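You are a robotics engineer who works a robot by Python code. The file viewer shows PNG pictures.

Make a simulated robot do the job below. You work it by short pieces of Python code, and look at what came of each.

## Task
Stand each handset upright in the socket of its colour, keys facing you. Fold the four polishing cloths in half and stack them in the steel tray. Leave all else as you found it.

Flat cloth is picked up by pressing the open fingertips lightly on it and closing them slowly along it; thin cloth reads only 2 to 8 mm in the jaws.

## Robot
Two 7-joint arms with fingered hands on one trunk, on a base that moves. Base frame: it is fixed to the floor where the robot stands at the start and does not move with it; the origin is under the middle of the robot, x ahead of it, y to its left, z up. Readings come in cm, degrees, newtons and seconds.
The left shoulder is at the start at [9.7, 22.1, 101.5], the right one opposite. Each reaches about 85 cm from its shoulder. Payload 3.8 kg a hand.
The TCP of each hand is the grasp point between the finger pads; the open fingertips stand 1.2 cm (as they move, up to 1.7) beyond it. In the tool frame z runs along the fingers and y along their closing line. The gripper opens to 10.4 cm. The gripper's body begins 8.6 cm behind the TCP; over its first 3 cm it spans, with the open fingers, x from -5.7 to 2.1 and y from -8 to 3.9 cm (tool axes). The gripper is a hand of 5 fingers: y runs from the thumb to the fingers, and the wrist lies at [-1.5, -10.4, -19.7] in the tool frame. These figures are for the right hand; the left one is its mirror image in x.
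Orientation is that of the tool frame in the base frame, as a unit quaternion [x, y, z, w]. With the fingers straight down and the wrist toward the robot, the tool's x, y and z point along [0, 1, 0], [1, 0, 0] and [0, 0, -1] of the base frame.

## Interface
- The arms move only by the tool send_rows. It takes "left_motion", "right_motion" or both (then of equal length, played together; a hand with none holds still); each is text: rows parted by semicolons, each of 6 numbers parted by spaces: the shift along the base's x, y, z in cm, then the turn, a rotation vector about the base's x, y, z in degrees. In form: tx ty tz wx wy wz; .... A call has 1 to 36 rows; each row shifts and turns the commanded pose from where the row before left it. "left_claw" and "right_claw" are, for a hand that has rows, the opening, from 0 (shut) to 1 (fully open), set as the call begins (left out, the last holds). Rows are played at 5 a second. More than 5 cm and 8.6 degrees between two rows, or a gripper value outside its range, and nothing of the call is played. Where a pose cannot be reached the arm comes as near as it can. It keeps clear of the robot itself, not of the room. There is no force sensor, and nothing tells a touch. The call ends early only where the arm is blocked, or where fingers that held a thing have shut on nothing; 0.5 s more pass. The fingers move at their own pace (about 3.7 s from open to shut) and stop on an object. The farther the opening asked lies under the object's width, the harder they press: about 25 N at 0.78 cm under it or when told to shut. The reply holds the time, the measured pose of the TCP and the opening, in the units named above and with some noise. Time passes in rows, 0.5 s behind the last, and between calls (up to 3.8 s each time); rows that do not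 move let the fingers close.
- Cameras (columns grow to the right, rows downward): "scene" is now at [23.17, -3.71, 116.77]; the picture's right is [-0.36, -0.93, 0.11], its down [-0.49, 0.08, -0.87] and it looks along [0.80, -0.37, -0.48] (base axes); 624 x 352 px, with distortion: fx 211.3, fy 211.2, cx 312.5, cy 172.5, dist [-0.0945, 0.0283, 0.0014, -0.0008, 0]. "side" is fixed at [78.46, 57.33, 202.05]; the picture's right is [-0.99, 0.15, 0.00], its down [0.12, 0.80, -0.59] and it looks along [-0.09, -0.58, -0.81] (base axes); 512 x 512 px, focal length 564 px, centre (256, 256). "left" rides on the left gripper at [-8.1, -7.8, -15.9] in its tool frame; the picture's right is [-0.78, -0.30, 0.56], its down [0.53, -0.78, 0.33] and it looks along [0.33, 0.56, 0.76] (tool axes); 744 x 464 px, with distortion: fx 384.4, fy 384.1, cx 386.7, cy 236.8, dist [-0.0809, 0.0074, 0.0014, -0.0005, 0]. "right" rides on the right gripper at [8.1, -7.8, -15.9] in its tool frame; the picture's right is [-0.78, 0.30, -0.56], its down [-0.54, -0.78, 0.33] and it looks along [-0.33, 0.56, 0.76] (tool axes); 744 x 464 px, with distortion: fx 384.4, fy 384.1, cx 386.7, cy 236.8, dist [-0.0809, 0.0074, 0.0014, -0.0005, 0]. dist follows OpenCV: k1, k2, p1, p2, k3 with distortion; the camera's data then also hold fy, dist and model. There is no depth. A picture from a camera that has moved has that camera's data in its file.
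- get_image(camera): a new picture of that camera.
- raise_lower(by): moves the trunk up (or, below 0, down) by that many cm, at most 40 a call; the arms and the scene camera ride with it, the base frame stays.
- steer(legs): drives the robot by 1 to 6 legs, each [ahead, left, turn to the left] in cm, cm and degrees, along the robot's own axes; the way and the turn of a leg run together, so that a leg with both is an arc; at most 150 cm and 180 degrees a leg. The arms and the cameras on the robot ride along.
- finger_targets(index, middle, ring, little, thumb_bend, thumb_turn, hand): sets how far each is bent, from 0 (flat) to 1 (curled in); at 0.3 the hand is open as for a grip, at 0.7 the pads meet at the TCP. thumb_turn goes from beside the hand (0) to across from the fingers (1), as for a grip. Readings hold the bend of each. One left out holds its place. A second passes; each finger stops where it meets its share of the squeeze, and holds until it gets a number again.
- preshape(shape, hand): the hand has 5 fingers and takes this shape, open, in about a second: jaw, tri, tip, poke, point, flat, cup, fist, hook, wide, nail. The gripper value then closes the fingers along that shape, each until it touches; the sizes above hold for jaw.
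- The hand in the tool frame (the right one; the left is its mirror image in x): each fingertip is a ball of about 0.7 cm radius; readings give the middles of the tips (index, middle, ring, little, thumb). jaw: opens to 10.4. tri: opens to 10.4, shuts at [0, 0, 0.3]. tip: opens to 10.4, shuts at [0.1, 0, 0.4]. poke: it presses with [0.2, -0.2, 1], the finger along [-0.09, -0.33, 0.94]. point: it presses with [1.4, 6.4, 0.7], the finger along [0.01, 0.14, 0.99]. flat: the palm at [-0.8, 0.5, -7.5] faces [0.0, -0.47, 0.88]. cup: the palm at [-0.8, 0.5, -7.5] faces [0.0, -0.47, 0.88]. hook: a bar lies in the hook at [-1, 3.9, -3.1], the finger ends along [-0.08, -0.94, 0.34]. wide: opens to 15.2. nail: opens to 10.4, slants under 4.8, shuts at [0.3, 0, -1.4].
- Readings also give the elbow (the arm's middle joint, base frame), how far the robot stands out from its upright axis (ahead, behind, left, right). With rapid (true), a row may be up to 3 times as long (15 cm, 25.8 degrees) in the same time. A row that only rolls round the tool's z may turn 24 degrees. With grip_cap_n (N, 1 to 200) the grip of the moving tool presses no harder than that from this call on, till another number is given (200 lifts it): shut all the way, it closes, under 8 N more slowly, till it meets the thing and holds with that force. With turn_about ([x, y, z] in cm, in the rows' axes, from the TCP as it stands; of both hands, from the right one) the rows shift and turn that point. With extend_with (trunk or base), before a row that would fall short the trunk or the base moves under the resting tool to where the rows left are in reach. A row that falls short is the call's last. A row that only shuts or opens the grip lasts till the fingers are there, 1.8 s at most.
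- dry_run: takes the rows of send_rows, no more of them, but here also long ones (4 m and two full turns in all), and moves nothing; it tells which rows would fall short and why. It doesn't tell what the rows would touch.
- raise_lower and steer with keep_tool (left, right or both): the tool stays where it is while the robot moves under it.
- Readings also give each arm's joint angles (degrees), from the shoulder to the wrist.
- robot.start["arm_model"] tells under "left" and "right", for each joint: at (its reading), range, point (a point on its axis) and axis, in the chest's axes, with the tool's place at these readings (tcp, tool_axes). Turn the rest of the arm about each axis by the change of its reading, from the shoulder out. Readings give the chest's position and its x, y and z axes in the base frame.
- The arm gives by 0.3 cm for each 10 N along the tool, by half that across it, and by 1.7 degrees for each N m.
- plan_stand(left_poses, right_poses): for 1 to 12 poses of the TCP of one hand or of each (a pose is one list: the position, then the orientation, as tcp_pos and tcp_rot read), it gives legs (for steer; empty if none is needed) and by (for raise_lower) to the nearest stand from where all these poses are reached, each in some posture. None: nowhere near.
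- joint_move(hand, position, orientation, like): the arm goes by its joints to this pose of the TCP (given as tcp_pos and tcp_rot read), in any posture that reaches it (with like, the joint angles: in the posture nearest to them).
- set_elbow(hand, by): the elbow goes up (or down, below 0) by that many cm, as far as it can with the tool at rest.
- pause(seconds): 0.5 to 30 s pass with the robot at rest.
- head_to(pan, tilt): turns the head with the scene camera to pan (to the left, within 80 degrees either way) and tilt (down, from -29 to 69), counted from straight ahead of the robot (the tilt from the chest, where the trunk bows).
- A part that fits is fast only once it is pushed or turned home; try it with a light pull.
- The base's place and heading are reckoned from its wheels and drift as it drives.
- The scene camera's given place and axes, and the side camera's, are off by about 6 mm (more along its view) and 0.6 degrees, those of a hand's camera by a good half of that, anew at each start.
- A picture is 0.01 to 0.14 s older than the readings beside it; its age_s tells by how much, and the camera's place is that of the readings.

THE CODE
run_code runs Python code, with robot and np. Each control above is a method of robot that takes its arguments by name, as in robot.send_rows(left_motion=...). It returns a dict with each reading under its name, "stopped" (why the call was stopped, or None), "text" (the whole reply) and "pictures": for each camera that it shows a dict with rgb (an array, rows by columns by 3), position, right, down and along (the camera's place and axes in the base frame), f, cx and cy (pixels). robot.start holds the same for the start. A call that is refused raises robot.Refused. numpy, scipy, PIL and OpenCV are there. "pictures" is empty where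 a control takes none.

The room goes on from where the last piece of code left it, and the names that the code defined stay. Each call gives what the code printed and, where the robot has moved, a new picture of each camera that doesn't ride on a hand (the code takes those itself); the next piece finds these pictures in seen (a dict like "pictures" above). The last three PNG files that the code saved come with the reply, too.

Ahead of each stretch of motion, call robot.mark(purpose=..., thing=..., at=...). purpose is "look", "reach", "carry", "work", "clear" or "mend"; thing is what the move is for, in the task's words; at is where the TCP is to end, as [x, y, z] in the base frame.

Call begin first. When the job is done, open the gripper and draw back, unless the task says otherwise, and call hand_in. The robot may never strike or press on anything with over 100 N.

Request:
begin()

```text
The code runs in /workdir/runs/start0.
time: 0.0
left_tcp_pos: [51.49, -1.43, 101.93]
left_tcp_rot: [0.705, 0.709, -0.001, 0.003]
left_opening: 10.37
left_shape: jaw
left_bend: [0.3, 0.3, 0.3, 0.3, 0.3, 0.97]
left_fingertips: [[-0.67, 5.84, 0.24], [1.12, 5.86, 0.36], [2.76, 5.93, -0.08], [4.3, 5.69, -1.97], [-0.01, -5.92, 0.2]]
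left_joint angles: [130.3, 23.9, -79.3, 103.2, 78.0, -97.4, 77.8]
left_elbow: [35.21, 31.3, 112.7]
right_tcp_pos: [34.95, -43.13, 102.28]
right_tcp_rot: [0.707, 0.707, 0.004, 0.0]
right_opening: 10.37
right_shape: jaw
right_bend: [0.3, 0.3, 0.3, 0.3, 0.3, 0.97]
right_fingertips: [[0.62, 5.8, 0.35], [-1.06, 5.85, 0.4], [-2.82, 5.85, -0.06], [-4.31, 5.67, -1.88], [-0.03, -5.91, 0.14]]
right_joint angles: [80.0, 137.8, -37.4, 125.4, 125.7, -65.3, 1.4]
right_elbow: [-7.32, -43.08, 113.1]
trunk travel left (down, up): [-11.1, 34.5]
robot x, y, heading: [0.13, 0.03, 0.0]
stands out: [59.0, 32.0, 37.0, 50.0]
chest position: [5.89, -0.02, 102.73]
chest axes: [[0.9522, 0.0001, -0.3054], [0.0, 1.0, 0.0001], [0.3054, -0.0001, 0.9522]]
head pan, tilt: [-22.0, 12.5]
at 0 s; pictures: scene, side
```

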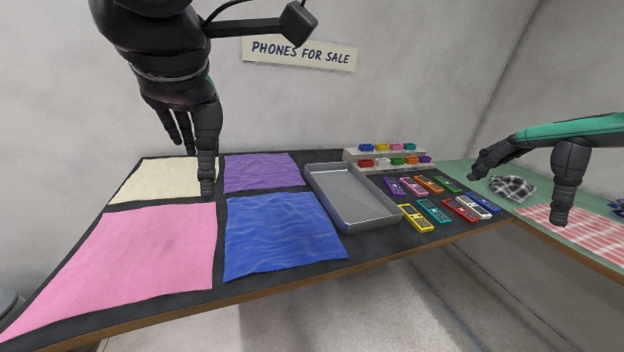

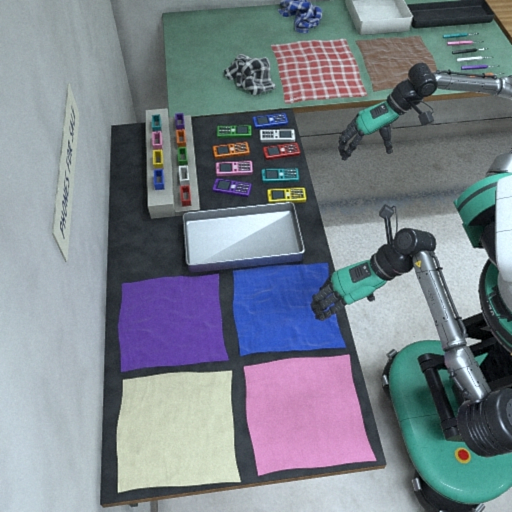

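```python
import numpy as np, cv2, json
from PIL import Image
print(robot.start.keys())
for k,v in robot.start.items():
    if k not in('pictures','text'): print(k, v)
for c,p in robot.start['pictures'].items():
    print(c,{k:v for k,v in p.items() if k!='rgb'})
def save(p,name,box=None,s=1):
    im=p['rgb'] if isinstance(p,dict) else p
    if box: im=im[box[1]:box[3],box[0]:box[2]]
    im=cv2.resize(np.ascontiguousarray(im),None,fx=s,fy=s,interpolation=cv2.INTER_CUBIC)
    Image.fromarray(im).save(name)
P=robot.start['pictures']
save(P['side'],'a.png',(130,90,330,290),5)
save(P['scene'],'b.png',(290,120,540,260),5)
print([m for m in dir(robot) if not m.startswith('_')])
```

```text
dict_keys(['stopped', 'text', 'time', 'left_tcp_pos', 'left_tcp_rot', 'left_opening', 'left_shape', 'left_bend', 'left_fingertips', 'left_joint angles', 'left_elbow', 'right_tcp_pos', 'right_tcp_rot', 'right_opening', 'right_shape', 'right_bend', 'right_fingertips', 'right_joint angles', 'right_elbow', 'trunk travel left (down, up)', 'robot x, y, heading', 'stands out', 'chest position', 'chest axes', 'head pan, tilt', 'pictures', 'arm_model'])
stopped None
time 0.0
left_tcp_pos [51.49, -1.43, 101.93]
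left_tcp_rot [0.705, 0.709, -0.001, 0.003]
left_opening 10.37
left_shape jaw
left_bend [0.3, 0.3, 0.3, 0.3, 0.3, 0.97]
left_fingertips [[-0.67, 5.84, 0.24], [1.12, 5.86, 0.36], [2.76, 5.93, -0.08], [4.3, 5.69, -1.97], [-0.01, -5.92, 0.2]]
left_joint angles [130.3, 23.9, -79.3, 103.2, 78.0, -97.4, 77.8]
left_elbow [35.21, 31.3, 112.7]
right_tcp_pos [34.95, -43.13, 102.28]
right_tcp_rot [0.707, 0.707, 0.004, 0.0]
right_opening 10.37
right_shape jaw
right_bend [0.3, 0.3, 0.3, 0.3, 0.3, 0.97]
right_fingertips [[0.62, 5.8, 0.35], [-1.06, 5.85, 0.4], [-2.82, 5.85, -0.06], [-4.31, 5.67, -1.88], [-0.03, -5.91, 0.14]]
right_joint angles [80.0, 137.8, -37.4, 125.4, 125.7, -65.3, 1.4]
right_elbow [-7.32, -43.08, 113.1]
trunk travel left (down, up) [-11.1, 34.5]
robot x, y, heading [0.13, 0.03, 0.0]
stands out [59.0, 32.0, 37.0, 50.0]
chest position [5.89, -0.02, 102.73]
chest axes [[0.9522, 0.0001, -0.3054], [0.0, 1.0, 0.0001], [0.3054, -0.0001, 0.9522]]
head pan, tilt [-22.0, 12.5]
arm_model {'left': {'at': [130.3, 23.88, -79.3, 103.22, 78.03, -97.42, 77.77], 'range': [[-66.0, 170.0], [-23.0, 147.0], [-147.0, 147.0], [2.0, 144.0], [-164.0, 164.0], [-115.0, 115.0], [-172.0, 172.0]], 'point': [[3.97, 15.22, 0.02], [3.97, 22.12, 0.02], [10.08, 25.67, 5.2], [24.87, 31.28, 18.47], [27.2, 21.69, 23.1], [27.62, 0.12, 28.75], [32.12, 0.11, 25.59]], 'axis': [[0.0, -1.0, 0.0001], [-0.647, 0.0001, 0.7625], [-0.6972, -0.4048, -0.5916], [0.6931, -0.1699, -0.7005], [-0.0188, 0.9672, -0.2532], [-0.5613, -0.2197, -0.7979], [-0.8181, 0.0011, 0.5751]], 'slides': [False, False, False, False, False, False, False], 'tcp': [43.62, -1.44, 13.2], 'tool_axes': [[-0.0037, 1.0, -0.0072], [0.9516, 0.0057, 0.3072], [0.3072, -0.0057, -0.9516]]}, 'right': {'at': [79.95, 137.8, -37.4, 125.38, 125.75, -65.26, 1.44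], 'range': [[-66.0, 170.0], [-23.0, 147.0], [-147.0, 147.0], [2.0, 144.0], [-164.0, 164.0], [-115.0, 115.0], [-172.0, 172.0]], 'point': [[3.97, -15.2, 0.02], [3.97, -22.1, 0.02], [-2.42, -27.99, 1.15], [-15.74, -43.05, 5.89], [-7.52, -45.2, 12.73], [11.72, -44.71, 23.99], [16.23, -44.69, 20.84]], 'axis': [[0.0, -1.0, 0.0001], [-0.1742, -0.0001, -0.9847], [-0.7295, -0.6717, 0.1291], [-0.4196, 0.5886, 0.691], [0.8628, 0.0221, 0.5051], [0.0163, -0.9997, 0.016], [0.82, 0.0042, -0.5724]], 'slides': [False, False, False, False, False, False, False], 'tcp': [27.77, -43.11, 8.49], 'tool_axes': [[-0.002, 1.0, 0.0046], [0.9506, 0.0004, 0.3104], [0.3104, 0.0049, -0.9506]]}}
scene {'position': array([ 23.17,  -3.71, 116.77]), 'right': array([-0.3565, -0.9273,  0.1143]), 'down': array([-0.4888,  0.0809, -0.8687]), 'along': array([ 0.7962, -0.3656, -0.482 ]), 'f': 211.3, 'cx': 312.5, 'cy': 172.5, 'fy': 211.2, 'dist': array([-0.0945,  0.0283,  0.0014, -0.0008,  0.    ]), 'model': 'radial', 'age_s': 0.072}
right {'position': array([ 27.05, -35.08, 118.22]), 'right': array([ 0.2926, -0.7796,  0.5538]), 'down': array([-0.7754, -0.5323, -0.3397]), 'along': array([ 0.5596, -0.33  , -0.7603]), 'f': 384.4, 'cx': 386.7, 'cy': 236.8, 'fy': 384.1, 'dist': array([-0.0809,  0.0074,  0.0014, -0.0005,  0.    ]), 'model': 'radial', 'age_s': 0.085}
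left {'position': array([ 43.6 ,  -9.56, 117.9 ]), 'right': array([-0.2914, -0.7802, -0.5535]), 'down': array([-0.7786,  0.5296, -0.3365]), 'along': array([ 0.5556,  0.333 , -0.7619]), 'f': 384.4, 'cx': 386.7, 'cy': 236.8, 'fy': 384.1, 'dist': array([-0.0809,  0.0074,  0.0014, -0.0005,  0.    ]), 'model': 'radial', 'age_s': 0.075}
side {'position': array([ 78.46,  57.33, 202.05]), 'right': array([-0.9886,  0.1506,  0.    ]), 'down': array([ 0.1215,  0.7977, -0.5907]), 'along': array([-0.089 , -0.584 , -0.8069]), 'f': 564.0, 'cx': 256.0, 'cy': 256.0, 'age_s': 0.092}
['Refused', 'start']
at 0 s; pictures: a.png, b.png
```

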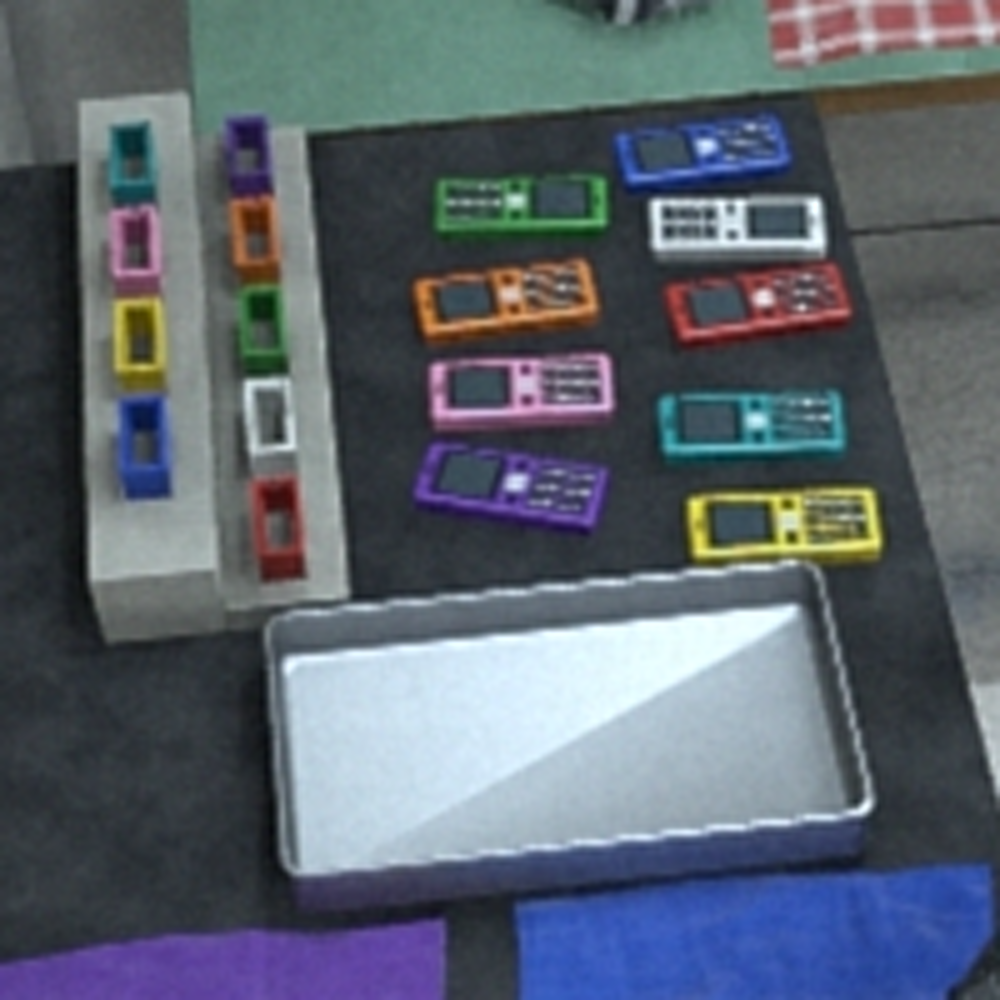

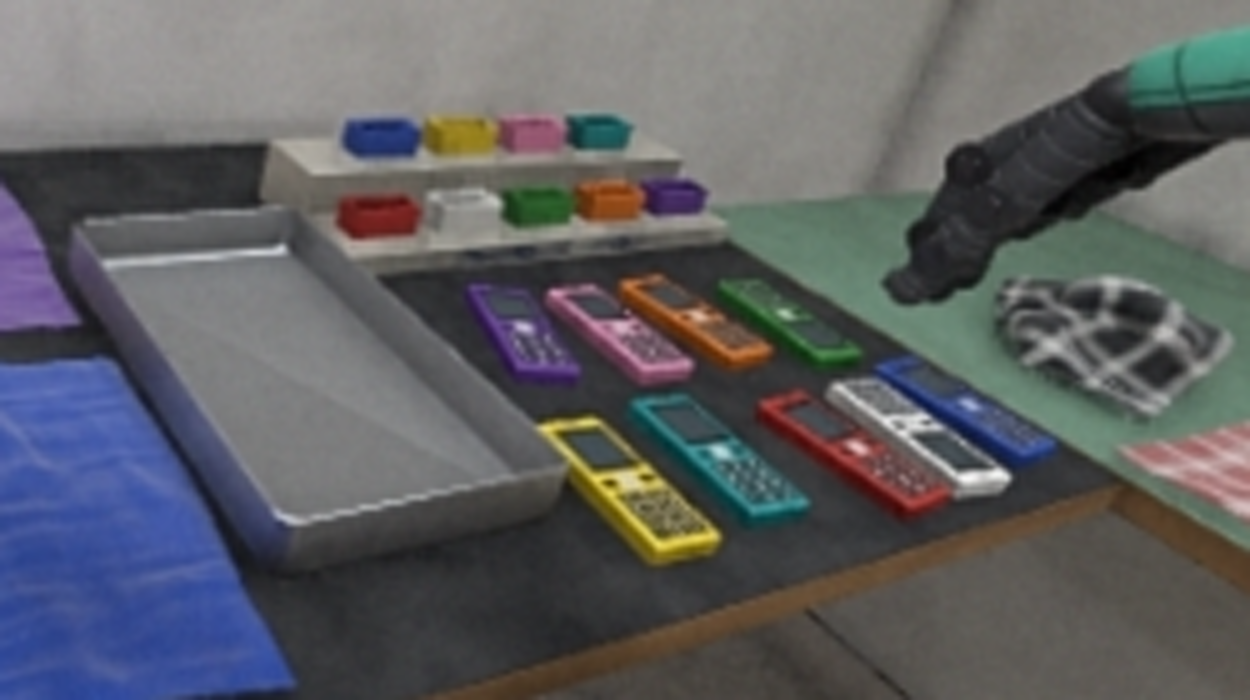

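```python
save(P['left'],'a.png',None,1.6)
save(P['right'],'b.png',None,1.6)
save(P['scene'],'c.png',None,2.4)
```

```text
at 0 s; pictures: a.png, b.png, c.png
```

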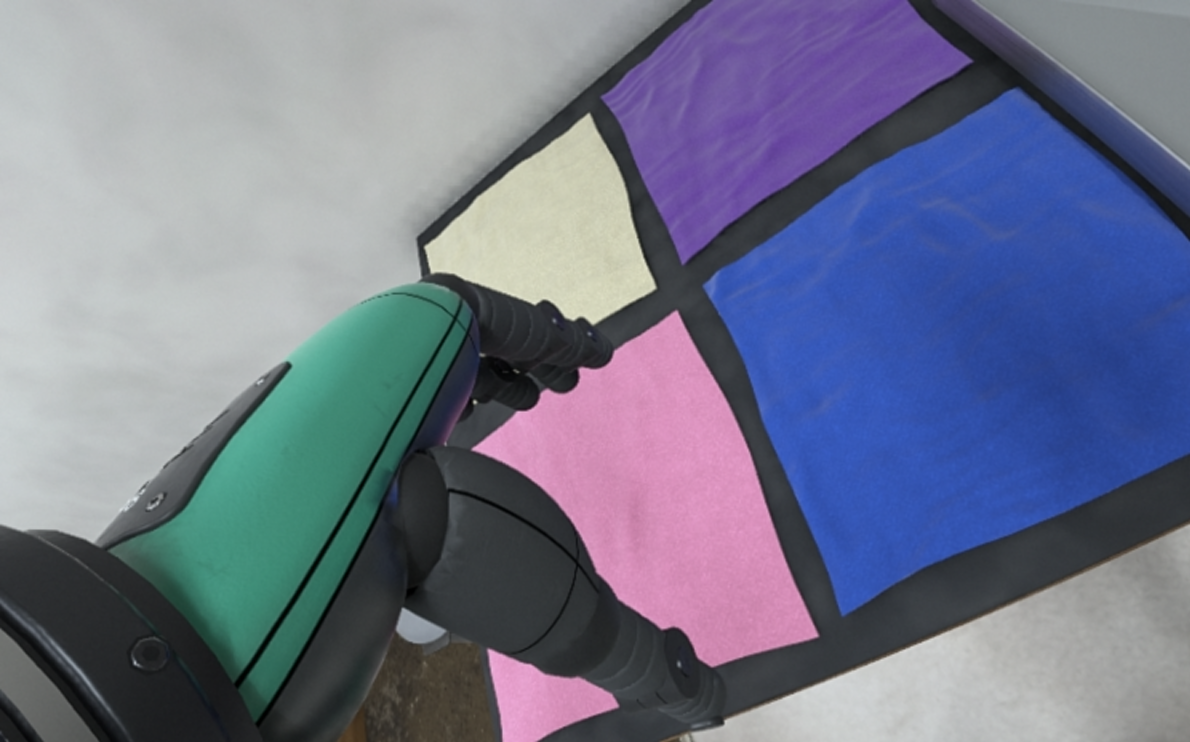

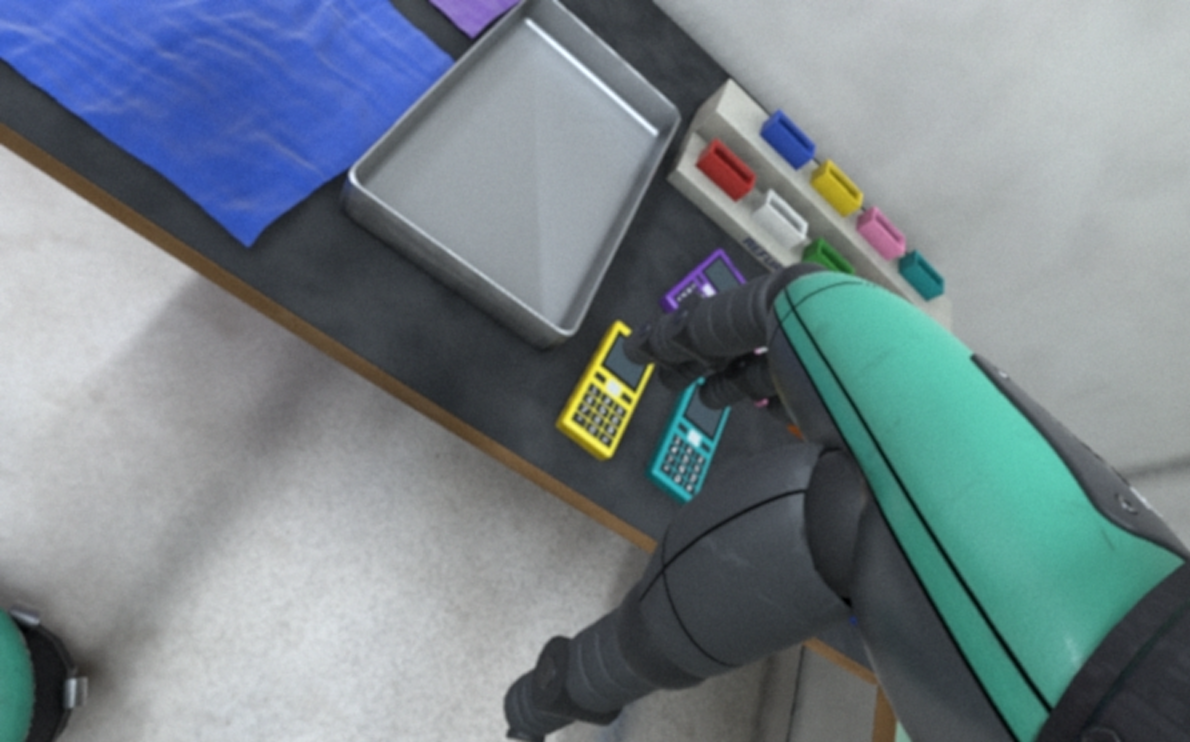

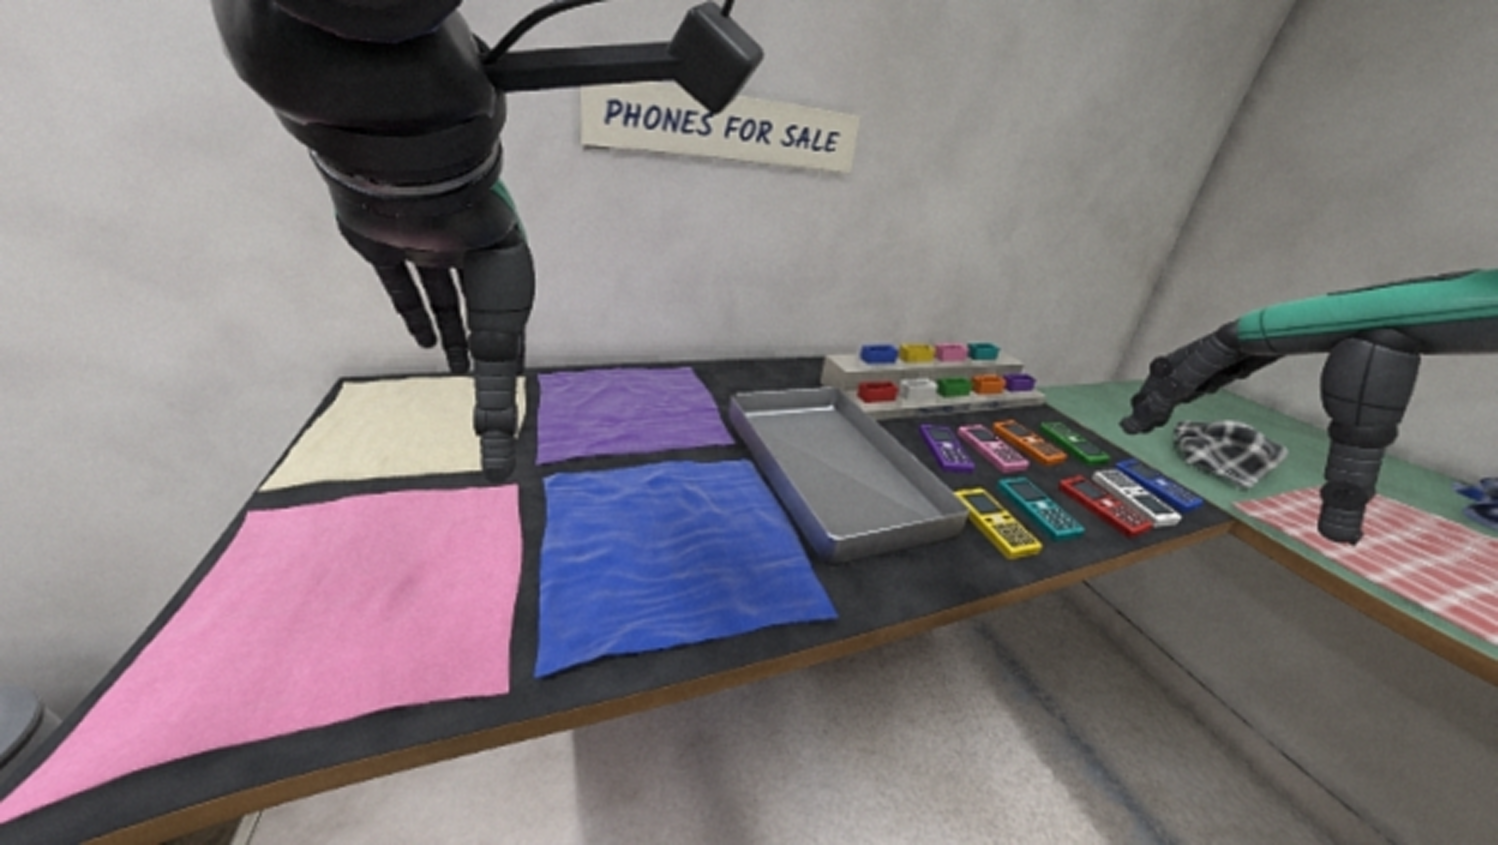

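```python
from scipy.spatial.transform import Rotation as Rot
from scipy.optimize import least_squares
np.set_printoptions(precision=2,suppress=True,linewidth=160)
def KD(p):
    K=np.array([[p['f'],0,p['cx']],[0,p.get('fy',p['f']),p['cy']],[0,0,1.]])
    D=np.array(p.get('dist',np.zeros(5)),float)
    return K,D
def Rc(p):
    M=np.array([p['right'],p['down'],p['along']],float)
    U,_,V=np.linalg.svd(M); return U@V
def ray(p,uv):
    K,D=KD(p)
    n=cv2.undistortPointsIter(np.array(uv,float).reshape(-1,1,2),K,D,None,None,(3,50,1e-9)).reshape(-1,2)
    d=np.c_[n,np.ones(len(n))]@Rc(p)
    d/=np.linalg.norm(d,axis=1)[:,None]
    return d if np.ndim(uv)>1 else d[0]
def proj(p,X):
    K,D=KD(p); X1=np.atleast_2d(np.array(X,float))
    c=(X1-np.array(p['position']))@Rc(p).T
    x=c[:,0]/c[:,2];y=c[:,1]/c[:,2];r2=x*x+y*y
    k=1+D[0]*r2+D[1]*r2*r2+D[4]*r2**3
    xd=x*k+2*D[2]*x*y+D[3]*(r2+2*x*x); yd=y*k+D[2]*(r2+2*y*y)+2*D[3]*x*y
    o=np.c_[K[0,0]*xd+K[0,2],K[1,1]*yd+K[1,2]]
    return o if np.ndim(X)>1 else o[0]
def onz(p,uv,z):
    d=ray(p,uv); o=np.array(p['position'])
    t=(z-o[2])/d[...,2]
    return o+d*(t[...,None] if np.ndim(uv)>1 else t)
def tri(obs):
    A=np.zeros((3,3));b=np.zeros(3)
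    for p,uv in obs:
        d=ray(p,uv);M=np.eye(3)-np.outer(d,d);A+=M;b+=M@p['position']
    X=np.linalg.solve(A,b)
    return X,[np.round(proj(p,X)-uv,1) for p,uv in obs]
S,C,L,R=P['side'],P['scene'],P['left'],P['right']
def u(x,y,s): return np.array([(x+.5)/s-.5,(y+.5)/s-.5])
print('blue near left',tri([(S,(345.5,348)),(C,u(535,677,2.4)),(L,u(842,615,1.6))]))
print('blue near right',tri([(S,(327.5,263)),(C,u(837,618,2.4)),(R,u(249,246,1.6))]))
print('blue far left',tri([(S,(239,355)),(C,u(544,477,2.4)),(L,u(703,287,1.6))]))
print('blue far right',tri([(S,(233,270.5)),(C,u(752,461,2.4)),(L,u(1017,88,1.6))]))
print('pink near right',tri([(S,(349,354.5)),(C,u(509,692,2.4)),(L,u(818,636,1.6))]))
print('pink far right',tri([(S,(243.5,365)),(C,u(517,485,2.4)),(L,u(678,310,1.6))]))
print('purple near right',tri([(S,(218.5,273.5)),(C,u(733,443,2.4)),(L,u(973,62,1.6)),(R,u(473,38,1.6))]))
print('purple near left',tri([(S,(229,360)),(C,u(536,464,2.4)),(L,u(683,264,1.6))]))
```

```text
blue near left (array([48.26, -0.7 , 80.42]), [array([-1.1, -0.4]), array([0.9, 0.2]), array([-1.9,  3.4])])
blue near right (array([ 46.8 , -25.22,  81.05]), [array([ 0.1, -0.3]), array([-0.8, -0.7]), array([-0.5,  1.8])])
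blue far left (array([73.45, -2.4 , 80.59]), [array([-0.1,  0.4]), array([ 1.1, -0.5]), array([-1. ,  1.9])])
blue far right (array([ 71.85, -27.13,  80.6 ]), [array([-0.6, -0.9]), array([ 0.2, -0.6]), array([-1. ,  4.6])])
pink near right (array([47.76,  1.1 , 80.2 ]), [array([-0.9,  0. ]), array([ 1.2, -0.4]), array([-1.2,  3.4])])
pink far right (array([72.82,  0.32, 80.54]), [array([-0.4,  0.6]), array([ 1.9, -1.1]), array([-1.2,  3.7])])
purple near right (array([ 75.72, -26.25,  81.21]), [array([-0.5, -0.6]), array([ 1.4, -1.2]), array([-4.1,  3.8]), array([-2.1,  1.6])])
purple near left (array([76.12, -1.65, 80.73]), [array([-1. , -0.5]), array([ 1.3, -0.7]), array([-1.5,  4.6])])
at 0 s; pictures: none, as the robot has not moved
```

```python
def grab(cam,n=4):
    ps=[robot.get_image(camera=cam) for i in range(n)]
    ps=[q['pictures'][cam] for q in ps]
    p=dict(ps[-1]); p['rgb']=np.mean([q['rgb'].astype(np.float32) for q in ps],0).round().astype(np.uint8)
    for k in('position','right','down','along'): p[k]=np.mean([q[k] for q in ps],0)
    return p
r=robot.get_image(camera='side'); print(r['text'])
S0=grab('side',8);C0=grab('scene',8);R0=grab('right',6);L0=grab('left',4)
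def topview(p,z,xr,yr,ppc=20,name=None,grid=5):
    # picture up = +x, left = +y
    xs=np.arange(xr[1],xr[0],-1/ppc); ys=np.arange(yr[1],yr[0],-1/ppc)
    Y,X=np.meshgrid(ys,xs)
    W=np.c_[X.ravel(),Y.ravel(),np.full(X.size,z)]
    uv=proj(p,W).astype(np.float32)
    c=(W-p['position'])@Rc(p).T
    bad=(c[:,2]<=0)|((c[:,0]**2+c[:,1]**2)>3.2*c[:,2]**2)
    uv[bad]=-10
    im=cv2.remap(np.ascontiguousarray(p['rgb']),uv[:,0].reshape(X.shape),uv[:,1].reshape(X.shape),cv2.INTER_CUBIC)
    raw=im.copy()
    if grid:
        for x in np.arange(np.ceil(xr[0]/grid)*grid,xr[1],grid):
            v=int(round((xr[1]-x)*ppc)); cv2.putText(im,'%g'%x,(2,v-2),0,0.45,(255,255,0),1)
            for y in np.arange(np.ceil(yr[0]/grid)*grid,yr[1],grid):
                cv2.drawMarker(im,(int(round((yr[1]-y)*ppc)),v),(0,255,255),cv2.MARKER_CROSS,7,1)
        for y in np.arange(np.ceil(yr[0]/grid)*grid,yr[1],grid):
            cv2.putText(im,'%g'%y,(int((yr[1]-y)*ppc)+2,12),0,0.45,(255,255,0),1)
    if name: Image.fromarray(im).save(name)
    return raw if not grid else im
topview(S0,81.6,(40,105),(-92,-25),16,'a.png')
topview(C0,81.6,(40,105),(-92,-25),16,'b.png')
topview(R0,81.6,(40,105),(-92,-25),16,'c.png')
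```

```text
taken
at 0 s; pictures: a.png, b.png, c.png
```

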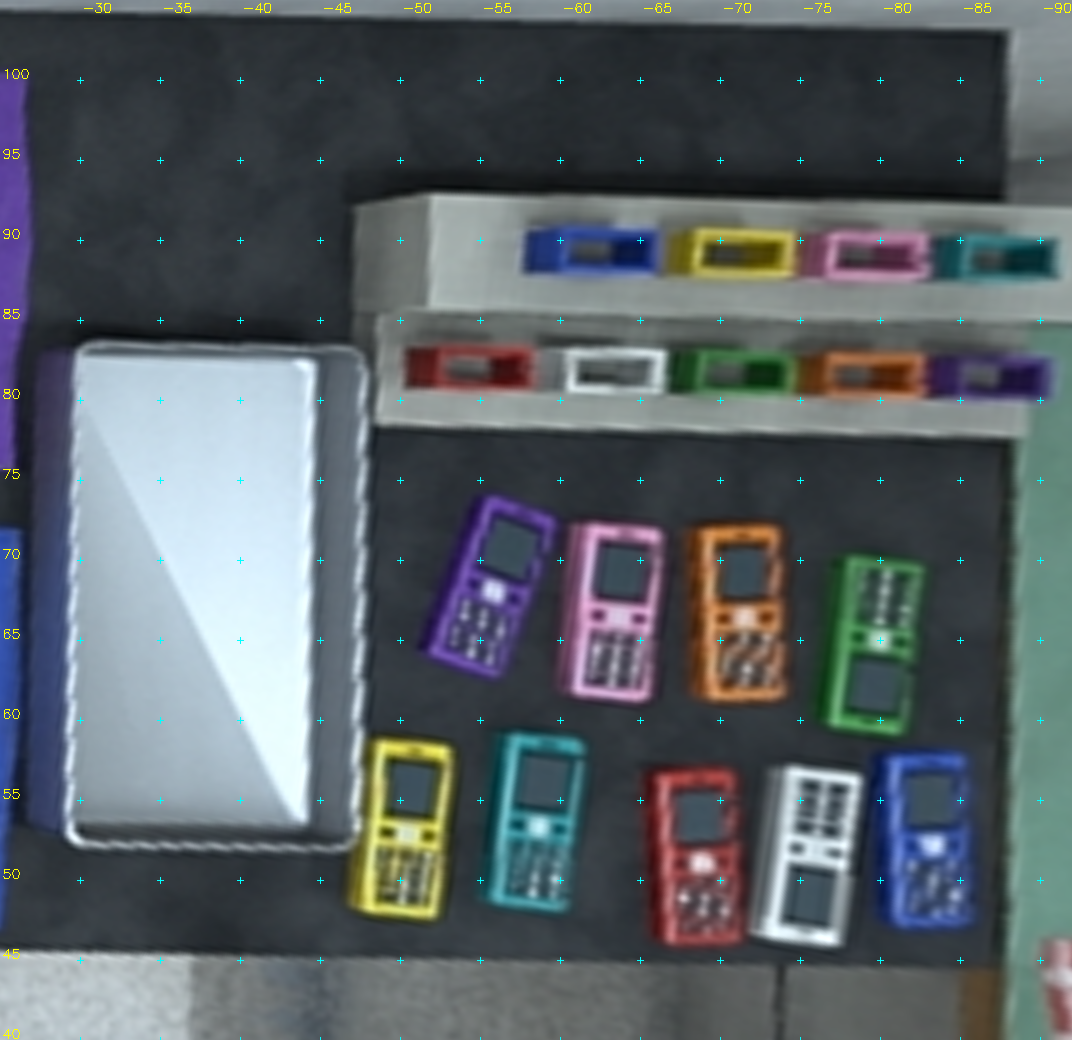

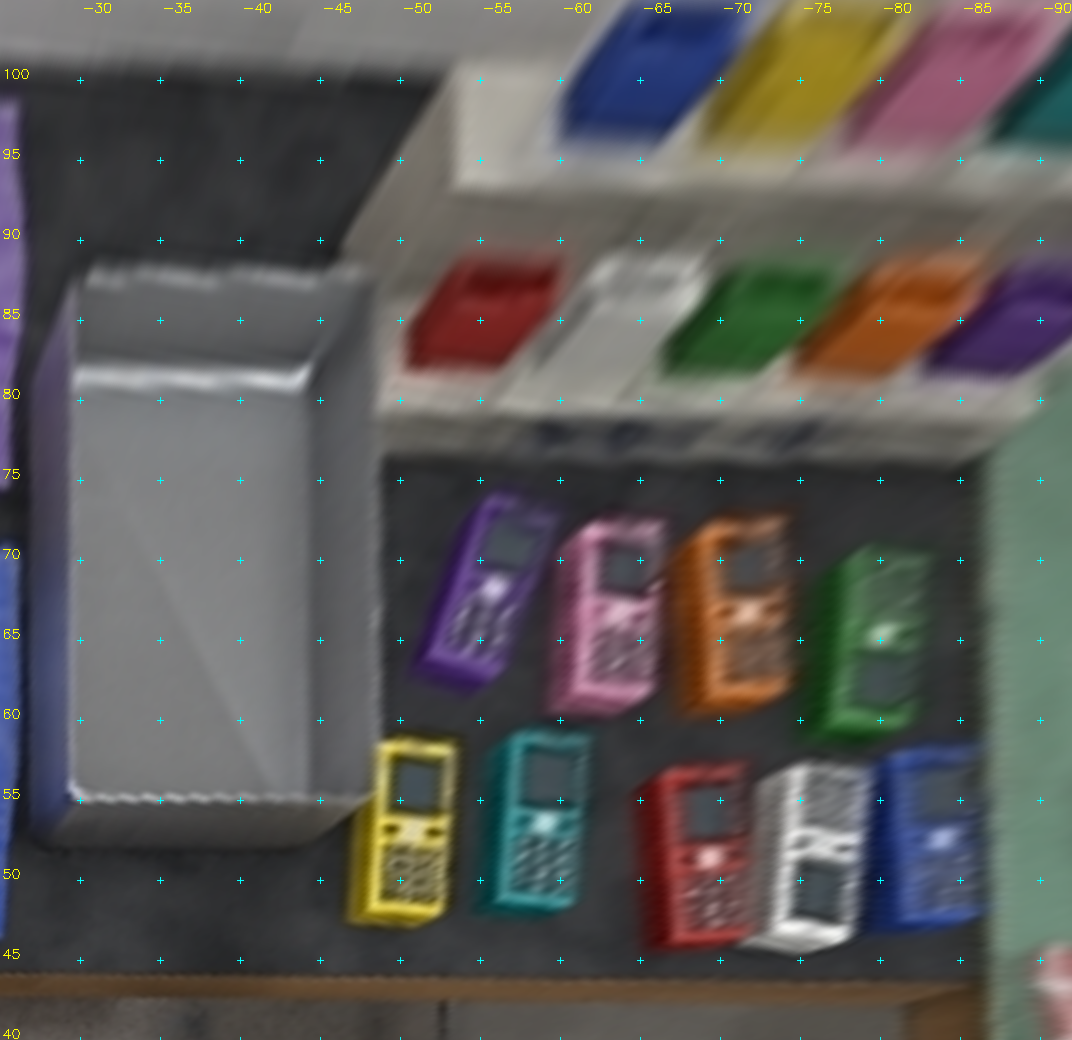

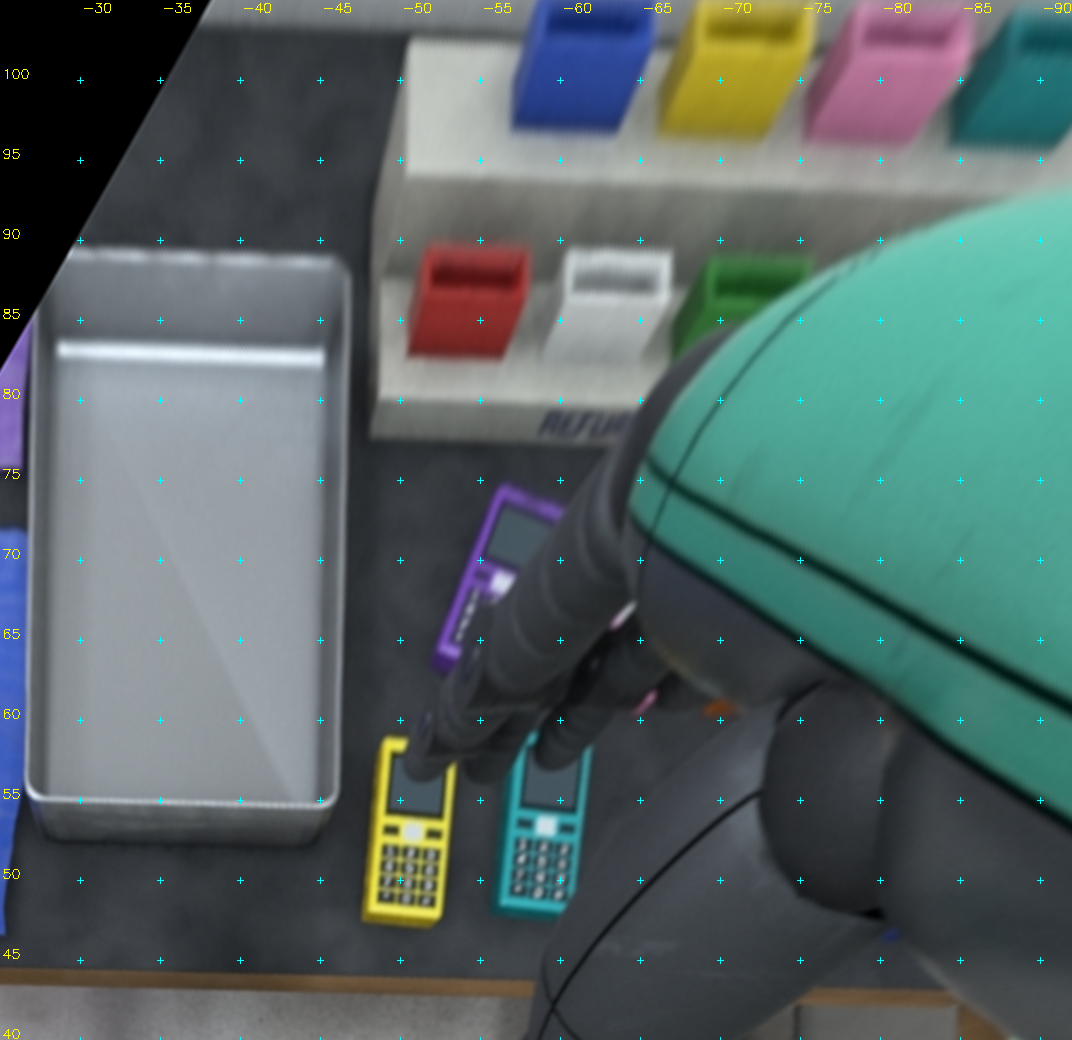

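```python
AM=robot.start['arm_model']
def FKc(hand,q,pts=False):
    m=AM[hand]; Rm=np.eye(3); t=np.zeros(3); Ps=[];As=[]
    for i in range(7):
        a=np.array(m['axis'][i]);a=a/np.linalg.norm(a);p=np.array(m['point'][i])
        Ps.append(Rm@p+t);As.append(Rm@a)
        Ri=Rot.from_rotvec(a*np.radians(q[i]-m['at'][i])).as_matrix()
        t=Rm@(p-Ri@p)+t; Rm=Rm@Ri
    T=np.array(m['tool_axes']).T; U,_,V=np.linalg.svd(T);T=U@V
    if pts: return Rm@np.array(m['tcp'])+t,Rm@T,np.array(Ps),np.array(As)
    return Rm@np.array(m['tcp'])+t,Rm@T
def chest_of(r): return np.array(r['chest position']),np.array(r['chest axes']).T
def FK(hand,q,ch):
    p,Rm,Ps,As=FKc(hand,q,True); return ch[0]+ch[1]@p,ch[1]@Rm,ch[0]+Ps@ch[1].T,As@ch[1].T
ch0=chest_of(robot.start)
for h in('left','right'):
    p,Rm,Ps,As=FK(h,robot.start[h+'_joint angles'],ch0);print(p,Rot.from_matrix(Rm).as_quat(),Ps)
def IK(hand,pos,Rm,ch,q0,it=60,center=0.0):
    q=np.array(q0,float); rg=np.array(AM[hand]['range']); mid=rg.mean(1); half=(rg[:,1]-rg[:,0])/2
    for k in range(it):
        p,Rr,Ps,As=FK(hand,q,ch)
        e=np.r_[pos-p,20*Rot.from_matrix(Rm@Rr.T).as_rotvec()]
        J=np.r_[np.cross(As,p-Ps).T,20*As.T]
        Jp=J.T@np.linalg.inv(J@J.T+1.0*np.eye(6))
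        dq=np.degrees(Jp@e)
        if center and k<it-6:
            g=-((q-mid)/half)**5*center
            dq+=(np.eye(7)-np.linalg.pinv(J)@J)@g
        m=np.abs(dq).max()
        if m>15:dq*=15/m
        q=np.clip(q+dq,rg[:,0],rg[:,1])
        if np.linalg.norm(e)<0.02 and (not center or m<0.05): break
    marg=np.minimum(q-rg[:,0],rg[:,1]-q).min()
    return q,np.linalg.norm(e),marg
# base outline from the side picture
for uv in[(383,372),(410,343),(383,400),(405,460),(450,500)]: print(uv,onz(S0,uv,25),onz(S0,uv,10))
# sockets
for nm,us,ur in[('red',(185.3,193.3),u(731,163,1.6)),('white',(183.5,172.6),u(785,213,1.6)),('blue',(158.2,175.6),u(793,133,1.6)),('yel',(157.3,156.2),u(842,183,1.6)),('pink',(156.5,137.8),u(886,228,1.6)),('teal',(155.8,121),u(926,270,1.6))]:
    print(nm,tri([(S0,us),(R0,ur)]))
save(S0,'a.png',(330,130,512,512),3)
save(R0,'b.png',(400,30,620,230),5)
```

```text
[ 51.49  -1.45 101.99] [ 0.7   0.71 -0.    0.  ] [[  9.68  15.2  101.54]
 [  9.68  22.1  101.54]
 [ 17.08  25.65 104.61]
 [ 35.21  31.27 112.72]
 [ 38.85  21.68 116.42]
 [ 40.99   0.12 121.68]
 [ 44.31   0.11 117.3 ]]
[ 34.91 -43.14 102.33] [0.71 0.71 0.   0.  ] [[  9.68 -15.22 101.54]
 [  9.68 -22.12 101.53]
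 [  3.93 -28.01 104.56]
 [ -7.31 -43.07 113.13]
 [  2.6  -45.22 117.14]
 [ 24.36 -44.72 122.  ]
 [ 27.69 -44.71 117.62]]
(383, 372) [ 23.8  -16.28  25.  ] [ 19.17 -22.52  10.  ]
(410, 343) [ 11.39 -25.44  25.  ] [  5.71 -32.45  10.  ]
(383, 400) [26.59 -6.71 25.  ] [ 22.2  -12.13  10.  ]
(405, 460) [25.34 12.98 25.  ] [20.84  9.22 10.  ]
(450, 500) [15.72 26.16 25.  ] [10.41 23.51 10.  ]
red (array([ 81.91, -52.37,  84.92]), [array([-0.3, -1.1]), array([-1.9,  0.1])])
white (array([ 81.77, -60.43,  84.92]), [array([-0.2, -0.8]), array([-1.5, -0. ])])
blue (array([ 88.72, -56.6 ,  88.54]), [array([-0.1, -0.6]), array([-1.,  0.])])
yel (array([ 88.6 , -64.67,  88.35]), [array([-0.1, -0.8]), array([-1.4, -0. ])])
pink (array([ 88.45, -72.54,  88.29]), [array([-0.1, -0.8]), array([-1.3, -0.1])])
teal (array([ 88.3 , -80.35,  88.14]), [array([-0., -1.]), array([-1.6, -0.2])])
at 0 s; pictures: a.png, b.png
```

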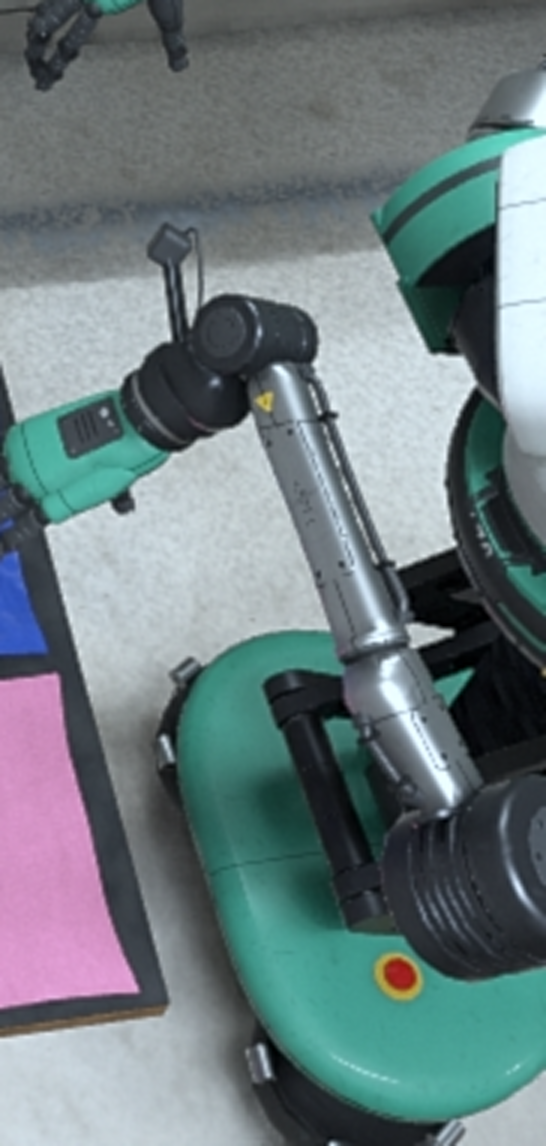

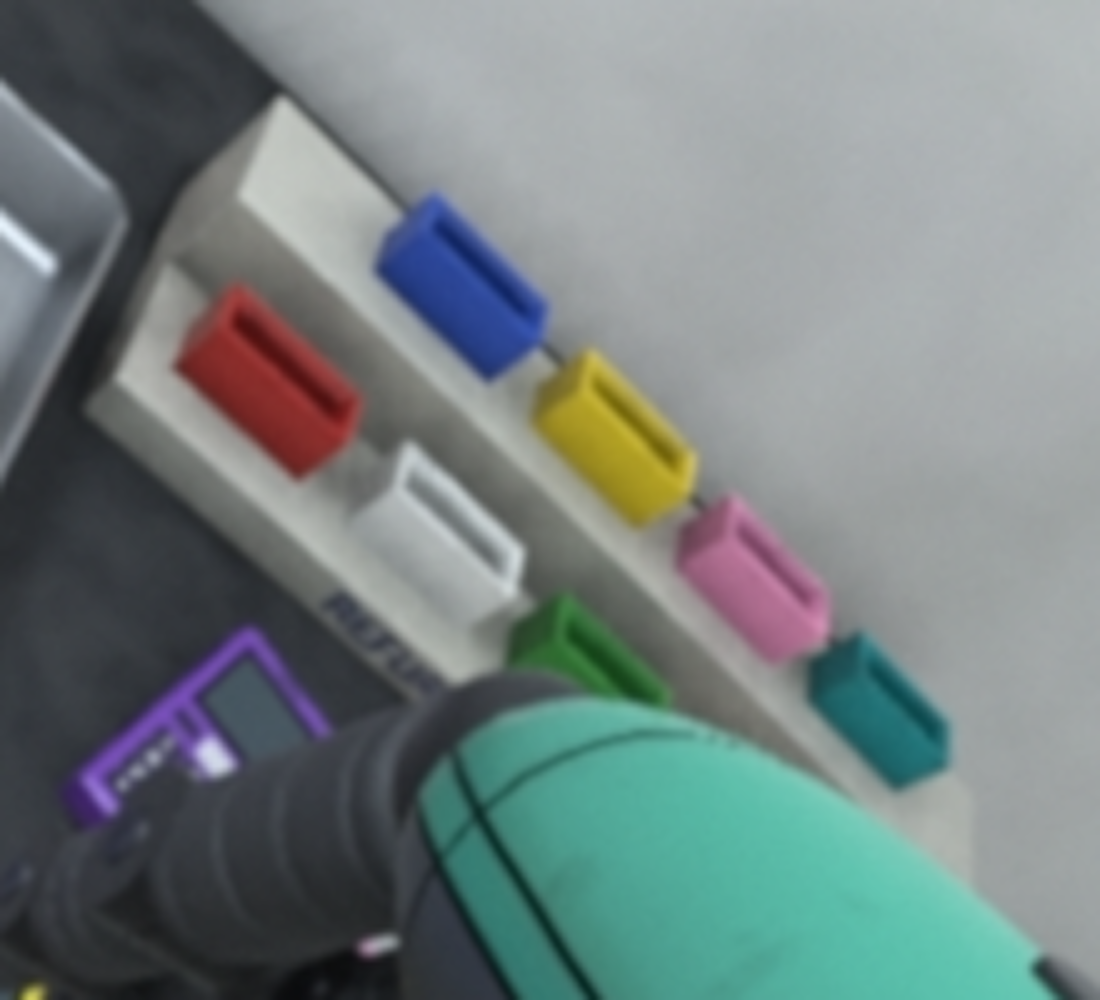

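```python
def unit(v): v=np.array(v,float); return v/np.linalg.norm(v)
def toolR(uv,n,a):
    a=np.radians(a);uv=unit(uv);n=unit(n)
    return np.c_[np.cos(a)*uv-np.sin(a)*n,-np.cross(n,uv),-np.cos(a)*n-np.sin(a)*uv]
def hd(psi): return np.array([np.cos(np.radians(psi)),np.sin(np.radians(psi)),0])
PH={'yellow':(53.2,-50.6,-4),'teal':(53.6,-58.8,-5),'red':(51.5,-68.8,2),'white':(51.6,-75.8,173),'blue':(52.5,-83.2,2),
    'purple':(68.4,-55.9,-20),'pink':(66.7,-63.6,-4),'orange':(66.7,-71.6,1),'green':(64.7,-80,174)}
SK={'red':(81.9,-52.4,84.9),'white':(81.8,-60.4,84.9),'green':(81.6,-68.4,84.9),'orange':(81.5,-76.4,84.9),'purple':(81.3,-84.4,84.9),
    'blue':(88.7,-56.5,88.5),'yellow':(88.6,-64.5,88.5),'pink':(88.5,-72.5,88.5),'teal':(88.3,-80.5,88.5)}
def chest_at(bx,by,th=0,dz=0):
    Rz=Rot.from_euler('z',th,degrees=True).as_matrix()
    return (np.array([bx,by,dz])+Rz@(ch0[0]-[0.13,0.03,0]),Rz@ch0[1])
def interp(p0,R0_,p1,R1_,n):
    rv=Rot.from_matrix(R1_@R0_.T).as_rotvec()
    return [(p0+(p1-p0)*k/n,Rot.from_rotvec(rv*k/n).as_matrix()@R0_) for k in range(1,n+1)]
def follow(hand,q,ch,poses,center=3):
    out=[]
    for p,Rm in poses:
        q,e,m=IK(hand,p,Rm,ch,q,it=25,center=center); out.append((q,e,m))
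    return out
qR=robot.start['right_joint angles']
A=12
import time
t0=time.time()
for (bx,by,th) in[(8,-35,0),(8,-45,0),(12,-30,0),(8,-28,-15)]:
    ch=chest_at(bx,by,th)
    p,Rm,_,_=FK('right',qR,ch)
    pA=np.array([55,-65,95.]);RA=toolR(hd(0),[0,0,1],A)
    o=follow('right',qR,ch,interp(p,Rm,pA,RA,10)); qa=o[-1][0]
    print(bx,by,th,'ready',qa.round(),o[-1][1:])
    for c in ['yellow','blue','green','white','purple']:
        x,y,psi=PH[c]; p1=np.array([x,y,82])+2*hd(psi);R1=toolR(hd(psi),[0,0,1],A)
        if psi>90:
            Rmid=toolR(hd(90),[0,0,1],A); pm=(pA+p1)/2
            ps=interp(pA,RA,pm,Rmid,6)+interp(pm,Rmid,p1,R1,6)
        else: ps=interp(pA,RA,p1,R1,4)
        o=follow('right',qa,ch,ps); 
        p2=np.array(SK[c])+[-1,0,5];R2=toolR([0,0,1],[-1,0,0],A)
        o2=follow('right',qa,ch,interp(pA,RA,p2,R2,8))
        print('  ',c,o[-1][0].round(),'%.1f %.0f'%o[-1][1:],'| place',o2[-1][0].round(),'%.1f %.0f'%o2[-1][1:],FK('right',o2[-1][0],ch)[2][3].round())
print(time.time()-t0)
```

```text
8 -35 0 ready [ -11.  143.   35.  106.  111. -106.  125.] (np.float64(6.572225094920379e-05), np.float64(3.6680825474029177))
   yellow [ -52.  147.   67.  101.  103. -113.  157.] 3.0 0 | place [-66. 140.  80.  82.  10. -79. 172.] 6.8 0 [ 42. -74. 104.]
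   blue [-10. 123.  12. 106.  84. -89. 113.] 0.0 24 | place [-66. 147.  82.  79.  11. -87. 172.] 9.1 0 [ 44. -71. 104.]
   green [ 58.  67. -20.  75. 104. -93. -88.] 0.0 22 | place [-66. 126.  77. 101.   5. -84. 172.] 8.1 0 [ 37. -79. 103.]
   white [ 88. 106. -74. 111. 130. -69. -89.] 0.0 33 | place [-66. 137.  79. 100.   6. -93. 172.] 9.9 0 [ 41. -75. 104.]
   purple [ -64.  147.   72.   54.   91. -115.  137.] 13.5 0 | place [-66. 110.  73.  93.   2. -60. 172.] 5.6 0 [ 30. -84. 102.]
8 -45 0 ready [ -27.  147.   58.  101.  113. -115.  140.] (np.float64(1.0203831178516725), np.float64(0.0))
   yellow [ -61.  147.   77.   92.  104. -115.  166.] 12.7 0 | place [-66. 147.  83.  79.  11. -89. 172.] 11.0 0 [ 44. -81. 104.]
   blue [-20. 130.  25. 112.  91. -94. 127.] 0.0 17 | place [-66. 147.  85.  77.  12. -97. 172.] 21.5 0 [ 44. -81. 104.]
   green [-30. 107.  40.  92. 137. -61. -87.] 0.0 27 | place [-66. 140.  80.  99.   6. -96. 172.] 10.4 0 [ 42. -84. 104.]
   white [ -5.  66.  34. 126. 104. -81. -62.] 0.0 18 | place [ -66.  147.   82.   94.    8. -103.  172.] 13.2 0 [ 44. -81. 104.]
   purple [ -64.  147.   73.   55.   97. -115.  149.] 21.8 0 | place [-66. 118.  75. 100.   4. -75. 172.] 6.8 0 [ 34. -91. 103.]
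12 -30 0 ready [   2.  138.   23.  115.  109. -103.  121.] (np.float64(3.141241433512415e-05), np.float64(8.955598166300177))
   yellow [ -35.  147.   49.  114.  109. -101.  155.] 0.1 0 | place [-66. 128.  79.  94.   8. -78. 172.] 5.5 0 [ 42. -73. 103.]
   blue [  7. 120.  -7. 109.  80. -86. 108.] 0.0 27 | place [-66. 138.  81.  93.   9. -88. 172.] 6.9 0 [ 45. -69. 104.]
   green [ 76.  83. -54.  74. 123. -86. -99.] 0.0 29 | place [-66. 114.  74. 109.   3. -80. 172.] 6.1 0 [ 36. -78. 102.]
   white [102. 112. -86. 108. 129. -77. -96.] 0.0 35 | place [-66. 125.  77. 110.   4. -92. 172.] 8.0 0 [ 41. -74. 103.]
   purple [ -57.  147.   63.   68.   97. -114.  139.] 4.2 0 | place [-66. 100.  71.  97.  -0. -54. 172.] 4.2 0 [ 30. -80. 101.]
8 -28 -15 ready [ -33.  147.   58.   90.   96. -111.  115.] (np.float64(1.1329360999030387), np.float64(0.0))
   yellow [ -61.  147.   77.   92.   90. -115.  144.] 10.1 0 | place [-66. 147.  81.  67.  11. -66. 172.] 17.1 0 [ 33. -72. 104.]
   blue [-39. 136.  40.  85.  82. -88. 101.] 0.0 11 | place [-66. 147.  83.  72.  11. -78. 172.] 24.1 0 [ 33. -72. 104.]
   green [ -66.  138.   71.   35.  144.  -87. -113.] 0.0 0 | place [-66. 144.  79.  84.   5. -70. 172.] 10.7 0 [ 32. -73. 104.]
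   white [ -32.  107.   41.   90.  140.  -71. -101.] 0.0 24 | place [-66. 147.  80.  86.   7. -80. 172.] 13.0 0 [ 33. -72. 104.]
   purple [ -66.  147.   77.   48.   84. -115.  131.] 27.6 0 | place [-66. 134.  78.  71.   4. -47. 172.] 11.2 0 [ 28. -76. 103.]
2.293877601623535
at 0 s; pictures: none, as the robot has not moved
```

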